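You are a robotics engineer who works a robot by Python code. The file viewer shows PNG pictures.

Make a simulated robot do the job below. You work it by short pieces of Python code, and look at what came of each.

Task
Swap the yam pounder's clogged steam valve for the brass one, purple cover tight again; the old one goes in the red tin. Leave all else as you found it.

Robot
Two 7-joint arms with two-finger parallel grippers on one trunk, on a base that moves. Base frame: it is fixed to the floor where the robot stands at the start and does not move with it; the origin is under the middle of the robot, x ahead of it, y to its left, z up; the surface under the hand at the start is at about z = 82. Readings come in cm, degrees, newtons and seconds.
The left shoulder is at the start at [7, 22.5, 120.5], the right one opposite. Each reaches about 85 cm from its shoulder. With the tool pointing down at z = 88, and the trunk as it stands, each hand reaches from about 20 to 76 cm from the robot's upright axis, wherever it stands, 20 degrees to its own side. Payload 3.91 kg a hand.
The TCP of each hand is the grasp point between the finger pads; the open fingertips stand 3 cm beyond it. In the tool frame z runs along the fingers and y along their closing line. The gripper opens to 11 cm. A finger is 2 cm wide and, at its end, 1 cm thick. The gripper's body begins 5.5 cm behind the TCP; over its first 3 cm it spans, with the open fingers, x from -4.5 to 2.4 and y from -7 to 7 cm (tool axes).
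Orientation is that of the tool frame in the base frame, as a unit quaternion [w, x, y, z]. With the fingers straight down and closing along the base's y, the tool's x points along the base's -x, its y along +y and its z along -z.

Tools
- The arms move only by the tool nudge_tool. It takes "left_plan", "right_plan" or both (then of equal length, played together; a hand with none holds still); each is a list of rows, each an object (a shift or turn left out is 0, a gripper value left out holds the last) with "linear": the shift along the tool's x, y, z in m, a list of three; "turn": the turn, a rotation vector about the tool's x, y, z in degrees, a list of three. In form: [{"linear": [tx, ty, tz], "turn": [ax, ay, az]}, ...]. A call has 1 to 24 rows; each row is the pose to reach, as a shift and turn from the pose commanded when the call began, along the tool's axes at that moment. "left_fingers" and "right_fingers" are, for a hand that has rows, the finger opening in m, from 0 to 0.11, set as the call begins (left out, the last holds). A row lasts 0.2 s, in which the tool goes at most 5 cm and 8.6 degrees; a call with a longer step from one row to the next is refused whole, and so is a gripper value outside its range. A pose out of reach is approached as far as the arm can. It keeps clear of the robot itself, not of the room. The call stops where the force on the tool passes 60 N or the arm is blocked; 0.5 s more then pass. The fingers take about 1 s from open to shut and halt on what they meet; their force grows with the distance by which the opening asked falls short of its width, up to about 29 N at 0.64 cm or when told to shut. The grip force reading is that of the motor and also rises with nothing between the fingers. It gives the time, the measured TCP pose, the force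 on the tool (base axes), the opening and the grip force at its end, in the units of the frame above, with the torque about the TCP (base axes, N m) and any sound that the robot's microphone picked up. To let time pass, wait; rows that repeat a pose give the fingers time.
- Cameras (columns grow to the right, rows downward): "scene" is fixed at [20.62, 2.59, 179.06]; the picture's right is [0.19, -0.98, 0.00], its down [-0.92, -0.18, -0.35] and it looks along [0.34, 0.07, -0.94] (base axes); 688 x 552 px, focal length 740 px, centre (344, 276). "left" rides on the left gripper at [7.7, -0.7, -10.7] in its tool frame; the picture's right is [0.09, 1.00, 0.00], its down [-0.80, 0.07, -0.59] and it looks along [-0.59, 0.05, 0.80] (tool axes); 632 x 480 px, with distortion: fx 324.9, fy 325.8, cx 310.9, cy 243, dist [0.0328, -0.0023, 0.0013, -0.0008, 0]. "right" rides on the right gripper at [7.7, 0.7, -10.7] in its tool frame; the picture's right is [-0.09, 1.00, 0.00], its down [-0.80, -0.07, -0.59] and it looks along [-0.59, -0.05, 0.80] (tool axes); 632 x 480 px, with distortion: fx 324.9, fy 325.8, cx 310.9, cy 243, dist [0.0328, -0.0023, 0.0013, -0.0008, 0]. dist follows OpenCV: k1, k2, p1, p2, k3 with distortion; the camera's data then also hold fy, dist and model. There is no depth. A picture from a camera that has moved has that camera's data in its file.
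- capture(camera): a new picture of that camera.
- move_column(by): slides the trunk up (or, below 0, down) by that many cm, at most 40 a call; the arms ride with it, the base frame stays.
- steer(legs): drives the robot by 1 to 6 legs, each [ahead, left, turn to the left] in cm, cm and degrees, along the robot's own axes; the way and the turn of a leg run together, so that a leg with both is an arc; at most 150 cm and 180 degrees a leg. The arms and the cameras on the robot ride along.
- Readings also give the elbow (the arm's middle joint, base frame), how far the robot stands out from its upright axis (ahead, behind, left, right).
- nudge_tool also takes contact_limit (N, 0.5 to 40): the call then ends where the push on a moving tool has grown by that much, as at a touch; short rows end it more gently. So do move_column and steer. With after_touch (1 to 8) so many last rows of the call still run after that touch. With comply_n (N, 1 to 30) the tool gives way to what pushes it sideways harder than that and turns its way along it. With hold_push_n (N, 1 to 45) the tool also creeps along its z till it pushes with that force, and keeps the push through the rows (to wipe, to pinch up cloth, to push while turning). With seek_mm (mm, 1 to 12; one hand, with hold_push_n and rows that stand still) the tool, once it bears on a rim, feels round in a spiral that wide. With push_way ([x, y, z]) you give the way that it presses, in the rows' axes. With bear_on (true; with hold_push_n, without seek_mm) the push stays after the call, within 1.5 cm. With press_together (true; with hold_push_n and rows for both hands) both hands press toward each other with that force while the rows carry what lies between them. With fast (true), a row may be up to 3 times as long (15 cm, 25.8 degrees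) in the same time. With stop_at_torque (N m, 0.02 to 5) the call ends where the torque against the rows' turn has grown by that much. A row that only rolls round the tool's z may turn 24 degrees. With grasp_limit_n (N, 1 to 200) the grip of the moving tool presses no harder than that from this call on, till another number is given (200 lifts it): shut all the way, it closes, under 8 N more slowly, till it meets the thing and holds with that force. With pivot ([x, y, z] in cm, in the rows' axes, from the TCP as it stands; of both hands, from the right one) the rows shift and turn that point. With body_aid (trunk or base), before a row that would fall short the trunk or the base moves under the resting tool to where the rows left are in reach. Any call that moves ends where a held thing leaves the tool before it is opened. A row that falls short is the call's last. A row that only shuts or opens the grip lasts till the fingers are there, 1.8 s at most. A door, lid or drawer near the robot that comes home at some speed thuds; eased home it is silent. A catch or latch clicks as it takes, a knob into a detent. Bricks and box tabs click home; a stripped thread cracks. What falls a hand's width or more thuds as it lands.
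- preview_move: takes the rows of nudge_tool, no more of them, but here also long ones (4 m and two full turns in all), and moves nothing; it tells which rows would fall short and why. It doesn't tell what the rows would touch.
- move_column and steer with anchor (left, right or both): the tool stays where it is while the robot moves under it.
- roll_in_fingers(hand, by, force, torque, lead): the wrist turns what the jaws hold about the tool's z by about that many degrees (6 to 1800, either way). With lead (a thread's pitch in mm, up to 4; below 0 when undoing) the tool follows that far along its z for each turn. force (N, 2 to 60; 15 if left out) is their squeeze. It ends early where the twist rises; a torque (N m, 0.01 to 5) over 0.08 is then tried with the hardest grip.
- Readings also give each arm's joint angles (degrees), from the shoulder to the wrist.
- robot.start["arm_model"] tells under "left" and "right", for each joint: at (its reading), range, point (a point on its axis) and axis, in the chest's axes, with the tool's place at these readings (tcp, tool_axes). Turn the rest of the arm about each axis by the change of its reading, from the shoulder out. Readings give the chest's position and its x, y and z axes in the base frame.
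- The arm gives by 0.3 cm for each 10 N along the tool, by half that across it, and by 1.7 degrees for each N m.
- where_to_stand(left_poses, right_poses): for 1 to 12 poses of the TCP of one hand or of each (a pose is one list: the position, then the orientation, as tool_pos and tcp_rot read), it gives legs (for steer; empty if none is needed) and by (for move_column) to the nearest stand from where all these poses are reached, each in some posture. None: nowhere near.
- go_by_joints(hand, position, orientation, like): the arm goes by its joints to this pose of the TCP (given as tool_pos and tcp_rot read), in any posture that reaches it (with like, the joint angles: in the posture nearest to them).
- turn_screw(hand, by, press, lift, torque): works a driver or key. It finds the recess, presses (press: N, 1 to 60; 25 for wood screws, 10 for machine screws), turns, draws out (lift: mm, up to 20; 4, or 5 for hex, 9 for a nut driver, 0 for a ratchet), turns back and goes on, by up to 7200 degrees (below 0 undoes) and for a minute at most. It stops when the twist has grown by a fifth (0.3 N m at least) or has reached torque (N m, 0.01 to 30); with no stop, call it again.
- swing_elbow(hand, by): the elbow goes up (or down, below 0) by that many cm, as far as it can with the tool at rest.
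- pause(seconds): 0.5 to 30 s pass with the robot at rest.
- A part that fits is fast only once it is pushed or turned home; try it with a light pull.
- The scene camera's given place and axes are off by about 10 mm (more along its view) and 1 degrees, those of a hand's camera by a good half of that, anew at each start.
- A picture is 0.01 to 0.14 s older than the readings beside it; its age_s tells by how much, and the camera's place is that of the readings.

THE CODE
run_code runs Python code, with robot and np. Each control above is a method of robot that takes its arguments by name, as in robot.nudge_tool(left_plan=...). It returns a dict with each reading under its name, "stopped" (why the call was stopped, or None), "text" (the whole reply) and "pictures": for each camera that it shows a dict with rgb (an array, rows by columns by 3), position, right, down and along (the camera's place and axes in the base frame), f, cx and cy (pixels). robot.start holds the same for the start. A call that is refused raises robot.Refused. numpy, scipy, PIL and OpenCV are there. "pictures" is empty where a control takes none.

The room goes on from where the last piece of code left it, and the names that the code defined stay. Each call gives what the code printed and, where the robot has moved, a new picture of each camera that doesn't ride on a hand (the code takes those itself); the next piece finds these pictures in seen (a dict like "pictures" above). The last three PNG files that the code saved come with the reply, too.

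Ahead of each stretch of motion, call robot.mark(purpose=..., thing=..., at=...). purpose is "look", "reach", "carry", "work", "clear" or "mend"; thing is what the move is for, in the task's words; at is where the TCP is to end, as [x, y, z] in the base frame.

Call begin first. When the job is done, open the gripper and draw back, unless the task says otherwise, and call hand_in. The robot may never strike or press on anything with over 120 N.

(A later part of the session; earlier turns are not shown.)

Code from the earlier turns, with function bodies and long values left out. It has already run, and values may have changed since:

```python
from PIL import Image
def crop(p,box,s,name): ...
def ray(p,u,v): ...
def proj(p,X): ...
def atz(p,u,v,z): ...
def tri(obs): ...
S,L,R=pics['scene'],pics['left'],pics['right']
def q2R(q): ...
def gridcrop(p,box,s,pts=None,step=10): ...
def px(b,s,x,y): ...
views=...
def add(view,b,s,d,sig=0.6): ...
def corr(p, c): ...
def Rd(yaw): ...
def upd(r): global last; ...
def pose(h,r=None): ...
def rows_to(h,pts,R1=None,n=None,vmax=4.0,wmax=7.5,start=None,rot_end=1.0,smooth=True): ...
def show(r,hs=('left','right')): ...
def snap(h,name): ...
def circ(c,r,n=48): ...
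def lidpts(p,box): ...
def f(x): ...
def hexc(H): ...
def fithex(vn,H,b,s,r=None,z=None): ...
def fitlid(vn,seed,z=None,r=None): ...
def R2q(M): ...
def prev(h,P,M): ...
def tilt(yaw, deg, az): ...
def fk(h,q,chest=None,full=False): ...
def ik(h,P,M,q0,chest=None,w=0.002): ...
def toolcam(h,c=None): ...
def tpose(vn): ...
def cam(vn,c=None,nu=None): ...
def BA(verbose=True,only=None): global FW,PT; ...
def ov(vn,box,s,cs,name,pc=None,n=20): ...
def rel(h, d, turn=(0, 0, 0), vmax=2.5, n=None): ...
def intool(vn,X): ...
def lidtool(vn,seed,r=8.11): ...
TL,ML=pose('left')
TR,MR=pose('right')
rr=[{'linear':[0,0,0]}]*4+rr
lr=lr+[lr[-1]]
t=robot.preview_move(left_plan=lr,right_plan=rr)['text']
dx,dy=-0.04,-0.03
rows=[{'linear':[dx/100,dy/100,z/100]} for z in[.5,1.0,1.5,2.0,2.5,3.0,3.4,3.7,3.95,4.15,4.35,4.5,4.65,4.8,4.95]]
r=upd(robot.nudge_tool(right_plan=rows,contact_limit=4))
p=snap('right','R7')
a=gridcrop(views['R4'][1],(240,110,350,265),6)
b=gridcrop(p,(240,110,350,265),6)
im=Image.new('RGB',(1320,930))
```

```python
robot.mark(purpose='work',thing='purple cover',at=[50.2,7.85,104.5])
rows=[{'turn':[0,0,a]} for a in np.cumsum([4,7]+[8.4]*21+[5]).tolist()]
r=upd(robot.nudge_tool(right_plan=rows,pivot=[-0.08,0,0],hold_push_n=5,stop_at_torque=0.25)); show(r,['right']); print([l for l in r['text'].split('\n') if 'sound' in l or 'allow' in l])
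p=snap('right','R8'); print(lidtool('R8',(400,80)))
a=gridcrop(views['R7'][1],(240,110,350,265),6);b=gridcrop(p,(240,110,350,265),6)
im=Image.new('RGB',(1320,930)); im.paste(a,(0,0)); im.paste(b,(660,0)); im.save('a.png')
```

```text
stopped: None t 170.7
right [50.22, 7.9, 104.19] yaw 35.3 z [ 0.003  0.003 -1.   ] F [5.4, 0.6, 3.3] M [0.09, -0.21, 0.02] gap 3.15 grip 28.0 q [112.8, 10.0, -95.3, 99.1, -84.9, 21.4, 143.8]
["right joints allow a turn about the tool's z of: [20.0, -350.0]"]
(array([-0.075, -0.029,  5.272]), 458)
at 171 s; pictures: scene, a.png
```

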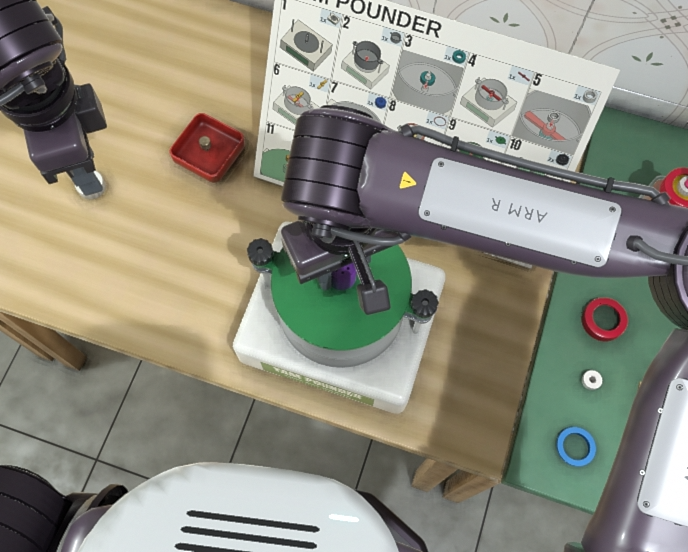

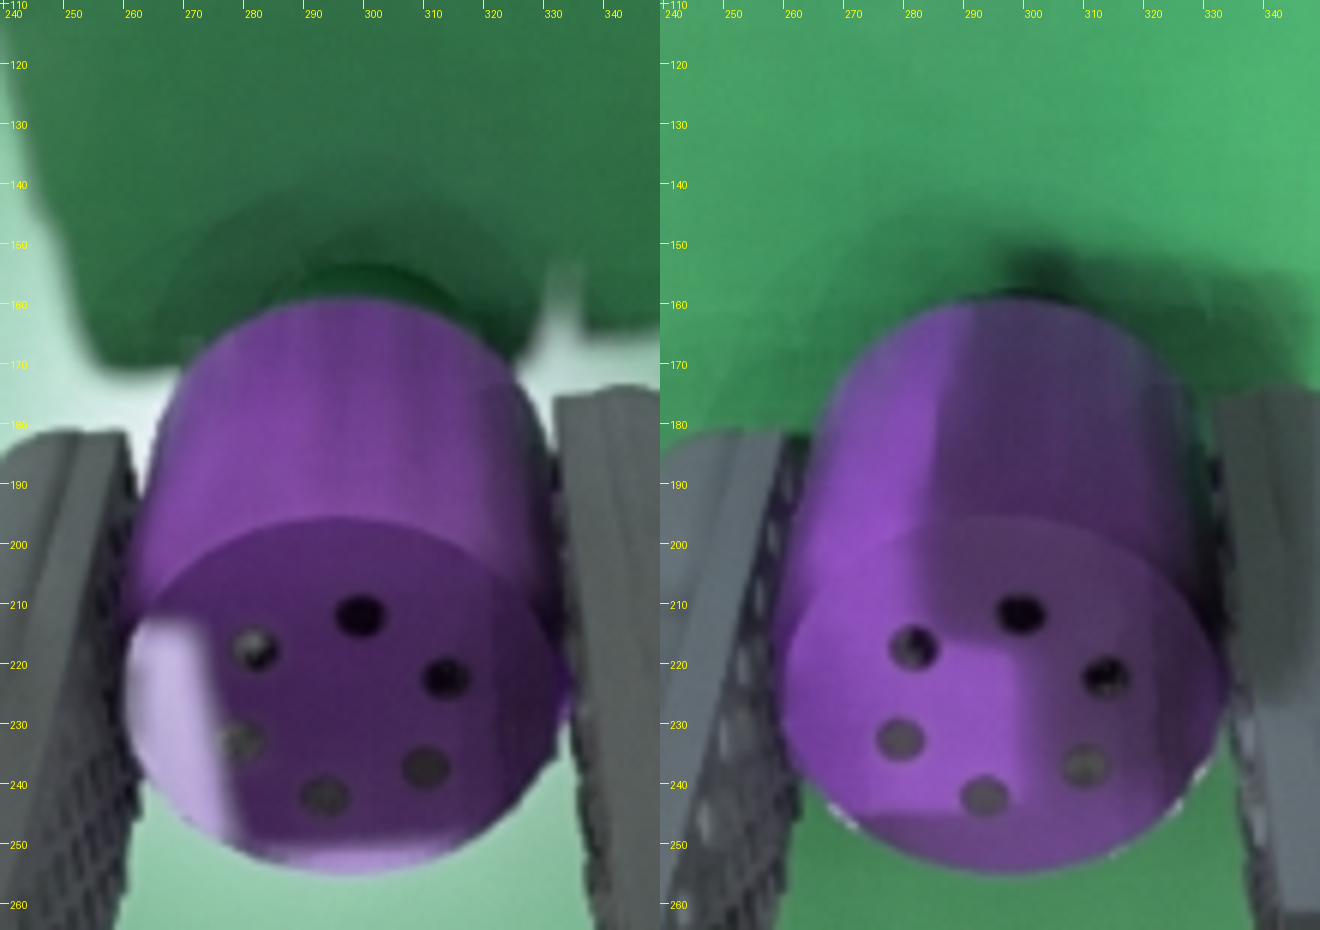

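```python
robot.mark(purpose='work',thing='purple cover',at=[50.2,7.85,103.7])
r=upd(robot.roll_in_fingers(hand='right',by=1400,force=15,torque=0.4,lead=2.0)); show(r,['right']); print([l for l in r['text'].split('\n') if not l.startswith(('left_','right_'))])
p=snap('right','R9'); print(lidtool('R9',(400,80)))
a=gridcrop(views['R2'][1],(240,110,360,265),6);b=gridcrop(p,(240,110,360,265),6)
im=Image.new('RGB',(1440,930)); im.paste(a,(0,0)); im.paste(b,(720,0)); im.save('a.png')
```

```text
stopped: None t 230.5
right [50.16, 7.8, 103.82] yaw 34.8 z [ 0.001  0.003 -1.   ] F [-1.0, -0.1, 0.3] M [0.03, 0.0, 0.0] gap 4.85 grip 0.1 q [112.9, 10.0, -96.4, 99.4, -83.7, 21.6, 144.5]
['time: 230.5', 'trunk travel left (down, up): [-70.0, 24.0]', 'robot x, y, heading: [9.17, 5.26, -0.0]', 'stands out: [51.2, 26.5, 52.5, 30.9]', 'chest position: [9.35, 5.2, 120.49]', 'chest axes: [[1.0, -0.0001, -0.004], [0.0001, 1.0, -0.0015], [0.004, 0.0015, 1.0]]', 'fingers rolled: 900.0', 'strokes: 6']
(array([-0.165,  0.013,  4.865]), 503)
at 231 s; pictures: scene, a.png
```

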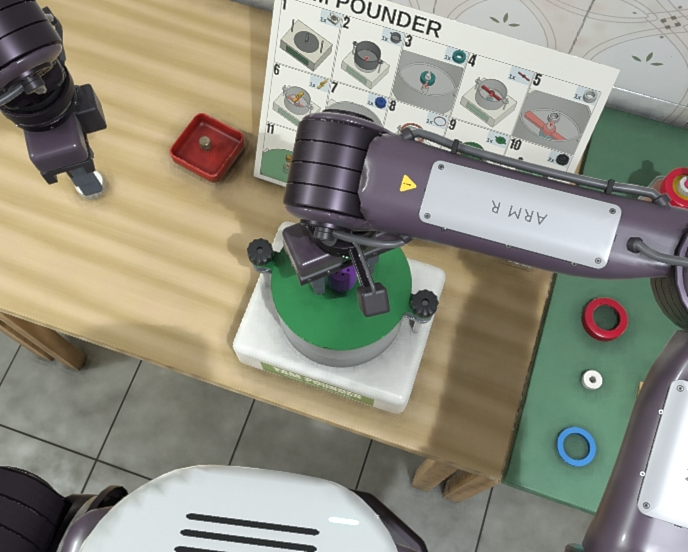

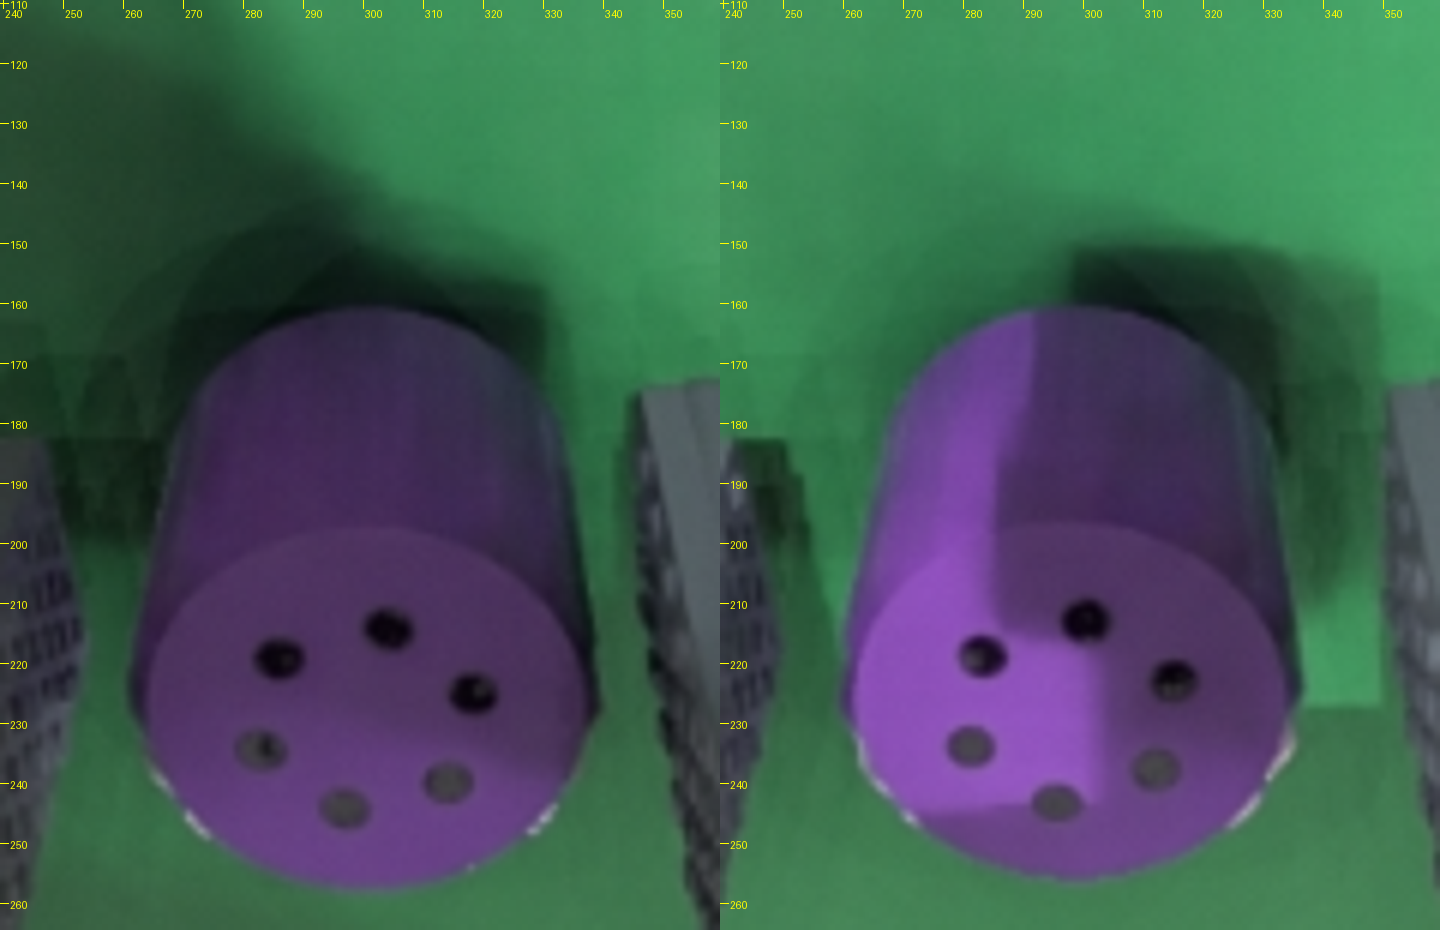

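```python
r=upd(robot.roll_in_fingers(hand='right',by=600,force=15,torque=0.4,lead=2.0)); show(r,['right']); print([l for l in r['text'].split('\n') if not l.startswith(('left_','right_'))])
p=snap('right','R10'); print(lidtool('R10',(400,80)))
a=gridcrop(views['R2'][1],(240,110,360,265),6);b=gridcrop(p,(240,110,360,265),6)
im=Image.new('RGB',(1440,930)); im.paste(a,(0,0)); im.paste(b,(720,0)); im.save('a.png')
```

```text
stopped: the twist at the wrist rose to the torque asked for t 272.7
right [50.35, 7.93, 103.85] yaw -151.5 z [-0.001 -0.002 -1.   ] F [-0.5, -0.7, -0.3] M [0.0, -0.01, -0.02] gap 4.93 grip 0.1 q [122.3, 8.2, -106.4, 100.9, -72.6, 29.1, -25.8]
['time: 272.7', 'trunk travel left (down, up): [-70.0, 24.0]', 'robot x, y, heading: [9.17, 5.26, -0.0]', 'stands out: [51.2, 26.5, 52.5, 30.7]', 'chest position: [9.35, 5.21, 120.49]', 'chest axes: [[1.0, -0.0001, -0.0039], [0.0001, 1.0, -0.0015], [0.0039, 0.0015, 1.0]]', 'fingers rolled: 183.0', 'strokes: 5', 'stopped: the twist at the wrist rose to the torque asked for']
(array([-0.258, -0.086,  4.907]), 518)
at 273 s; pictures: scene, a.png
```

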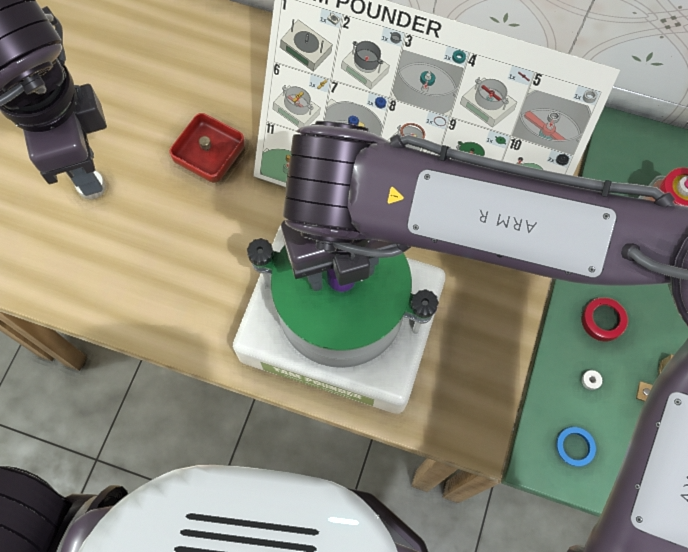

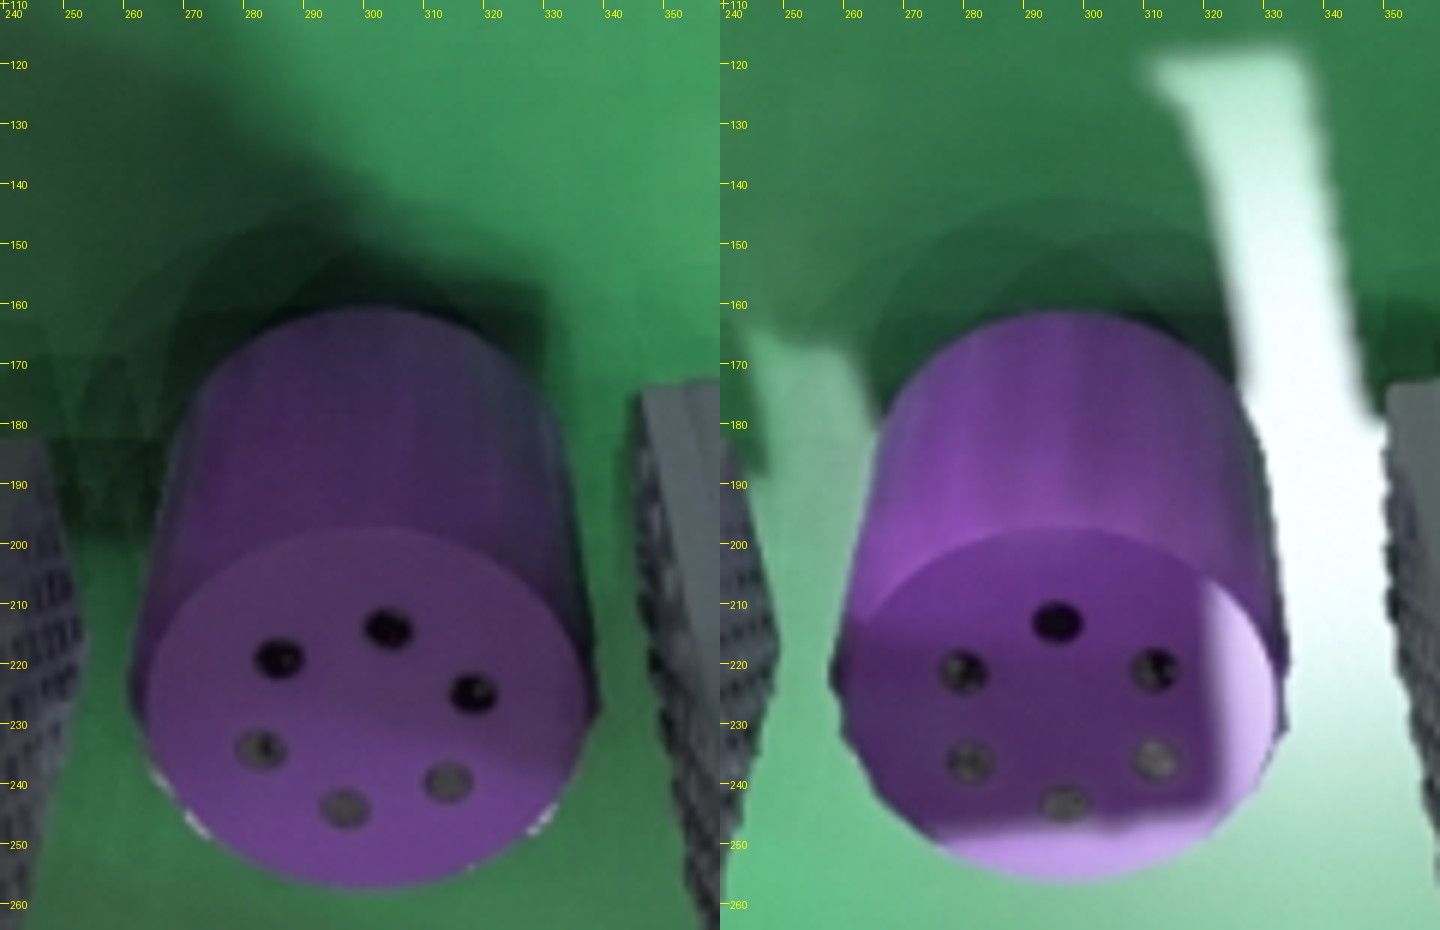

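```python
TR,MR=pose('right')
rows=rows_to('right',[[TR[0],TR[1],112],[51,0,114],[52,-15,114]],MR,vmax=3.8)
t=robot.preview_move(right_plan=rows)['text'];print(t,[np.round(TR+MR@np.array(x['linear'])*100,1).tolist() for x in rows[:5]])
if 'every row' in t:
    robot.mark(purpose='clear',thing='purple cover',at=[52,-15,114])
    r=upd(robot.nudge_tool(right_plan=rows)); show(r)
p=snap('scene','S2')
a=gridcrop(S,(315,245,370,300),12);b=gridcrop(p,(315,245,370,300),12)
im=Image.new('RGB',(1320,660)); im.paste(a,(0,0)); im.paste(b,(660,0)); im.save('a.png')
a=gridcrop(S,(60,100,460,420),2);b=gridcrop(p,(60,100,460,420),2)
im=Image.new('RGB',(1600,640)); im.paste(a,(0,0)); im.paste(b,(800,0)); im.save('b.png')
d=np.abs(p['rgb'].astype(int)-S['rgb']).sum(2).clip(0,255).astype(np.uint8); Image.fromarray(d).resize((1376,1104)).save('c.png')
```

```text
every row is in reach [[50.4, 7.9, 104.5], [50.4, 7.9, 106.6], [50.4, 7.6, 110.0], [50.6, 5.2, 112.5], [50.8, 1.8, 113.4]]
stopped: None t 275.2
left [54.0, 36.65, 110.19] yaw -59.6 z [ 0.    -0.007 -1.   ] F [-0.6, -0.2, 1.2] M [0.01, 0.04, -0.02] gap 3.22 grip 0.0 q [152.9, 48.3, -143.6, 106.2, -79.7, 35.3, 72.8]
right [51.77, -15.1, 114.08] yaw -151.5 z [-0.002  0.001 -1.   ] F [0.2, 0.4, 0.6] M [-0.03, 0.01, 0.0] gap 4.93 grip 0.0 q [152.2, 37.6, -130.1, 112.0, -77.3, 43.7, -56.3]
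at 275 s; pictures: scene, a.png, b.png, c.png
```

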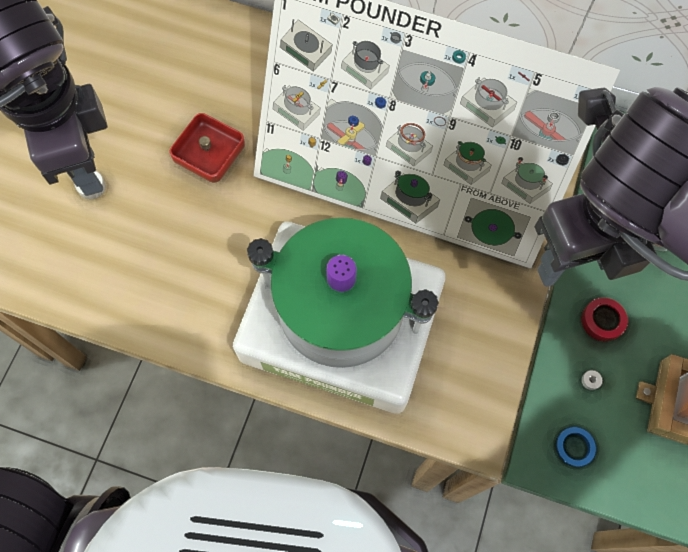

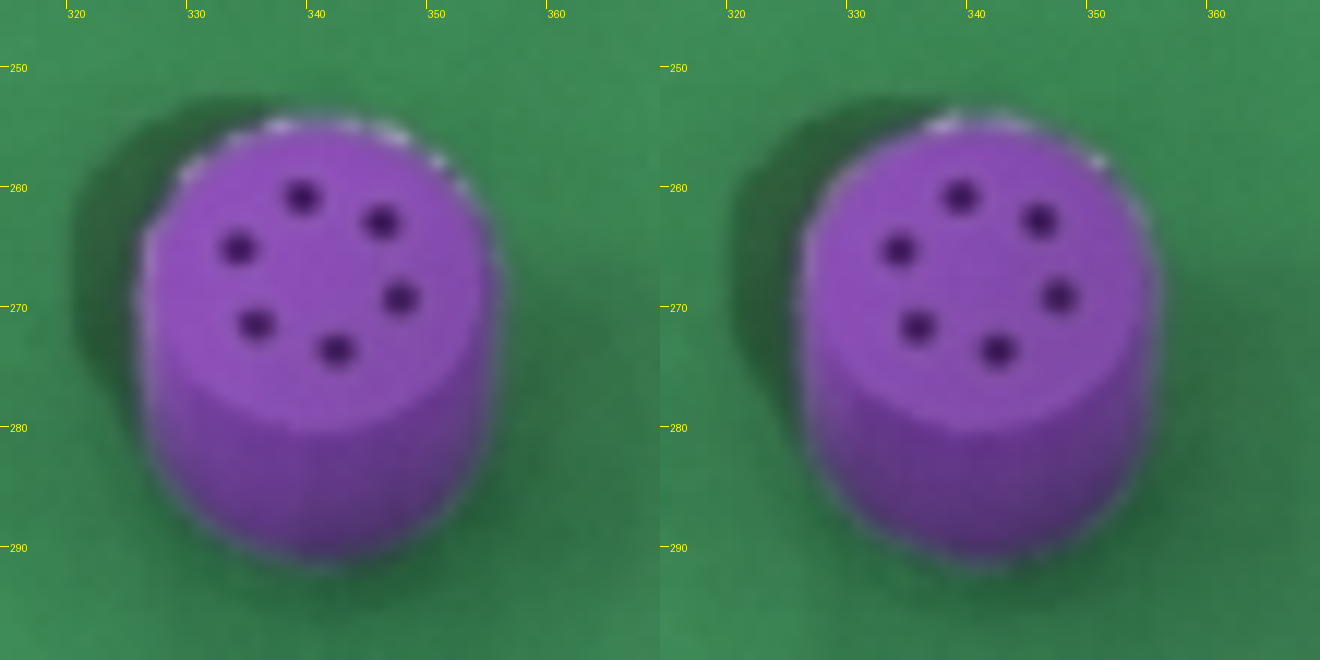

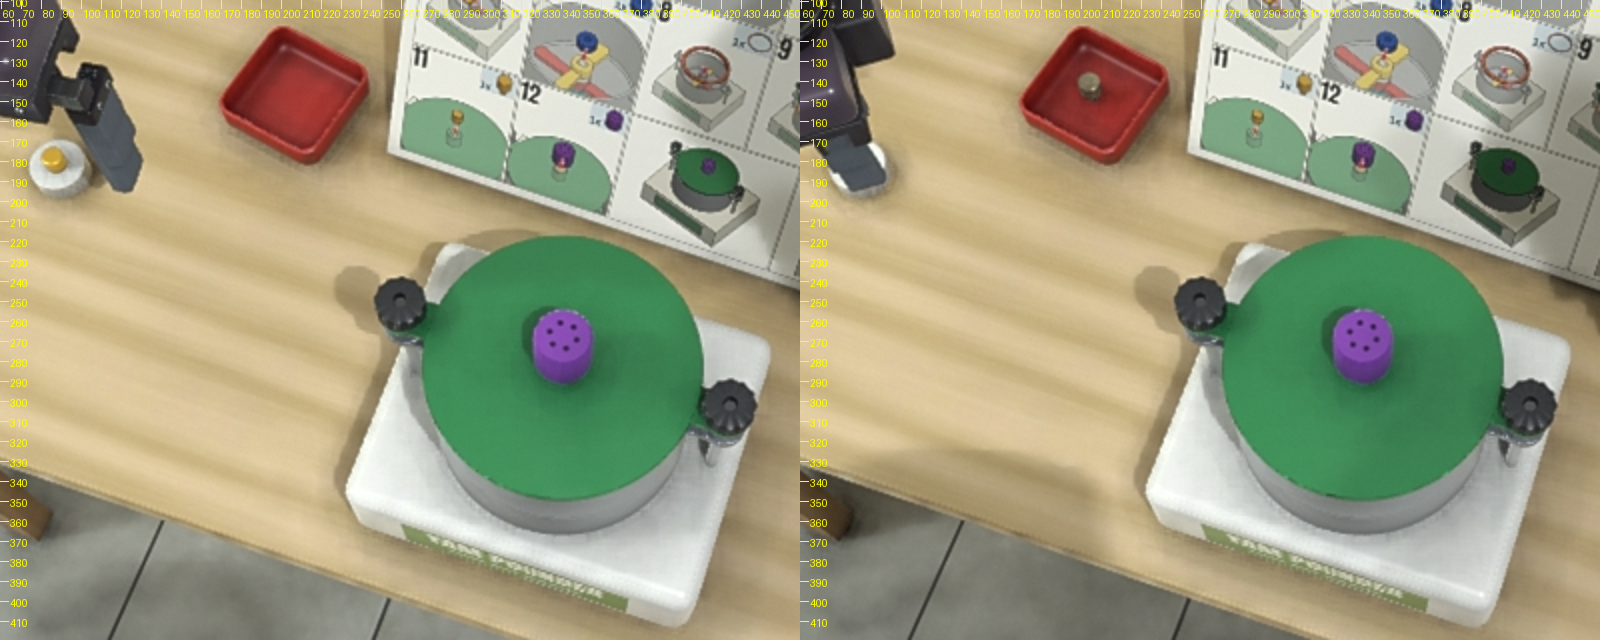

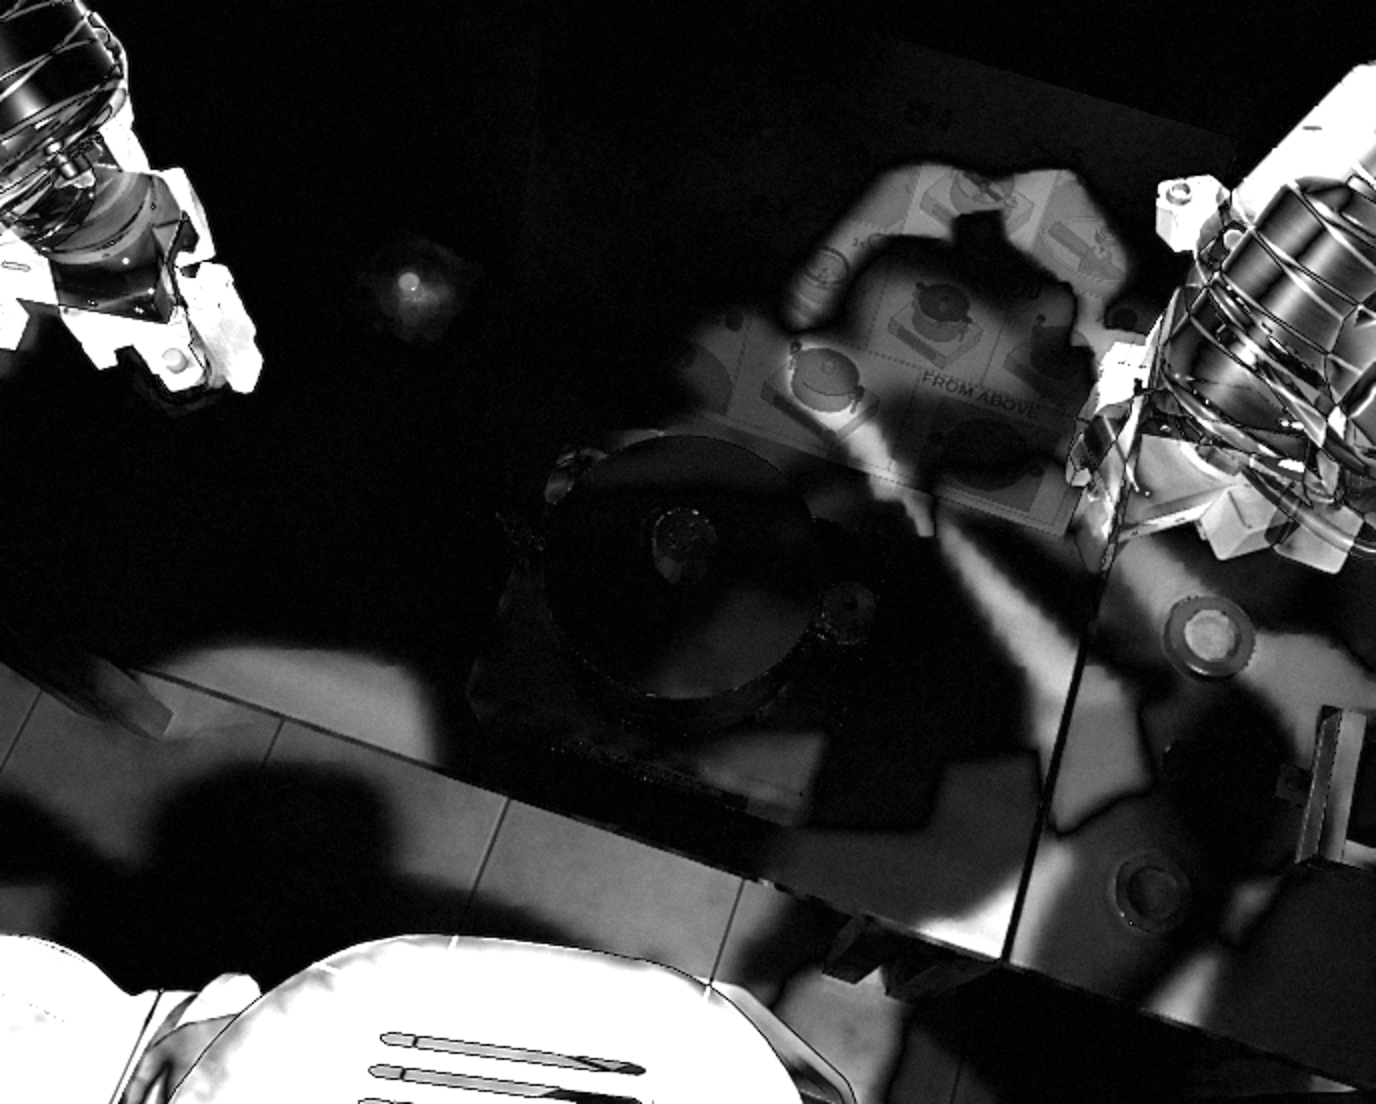

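Request:
hand_in()

```text
Handed in.
```

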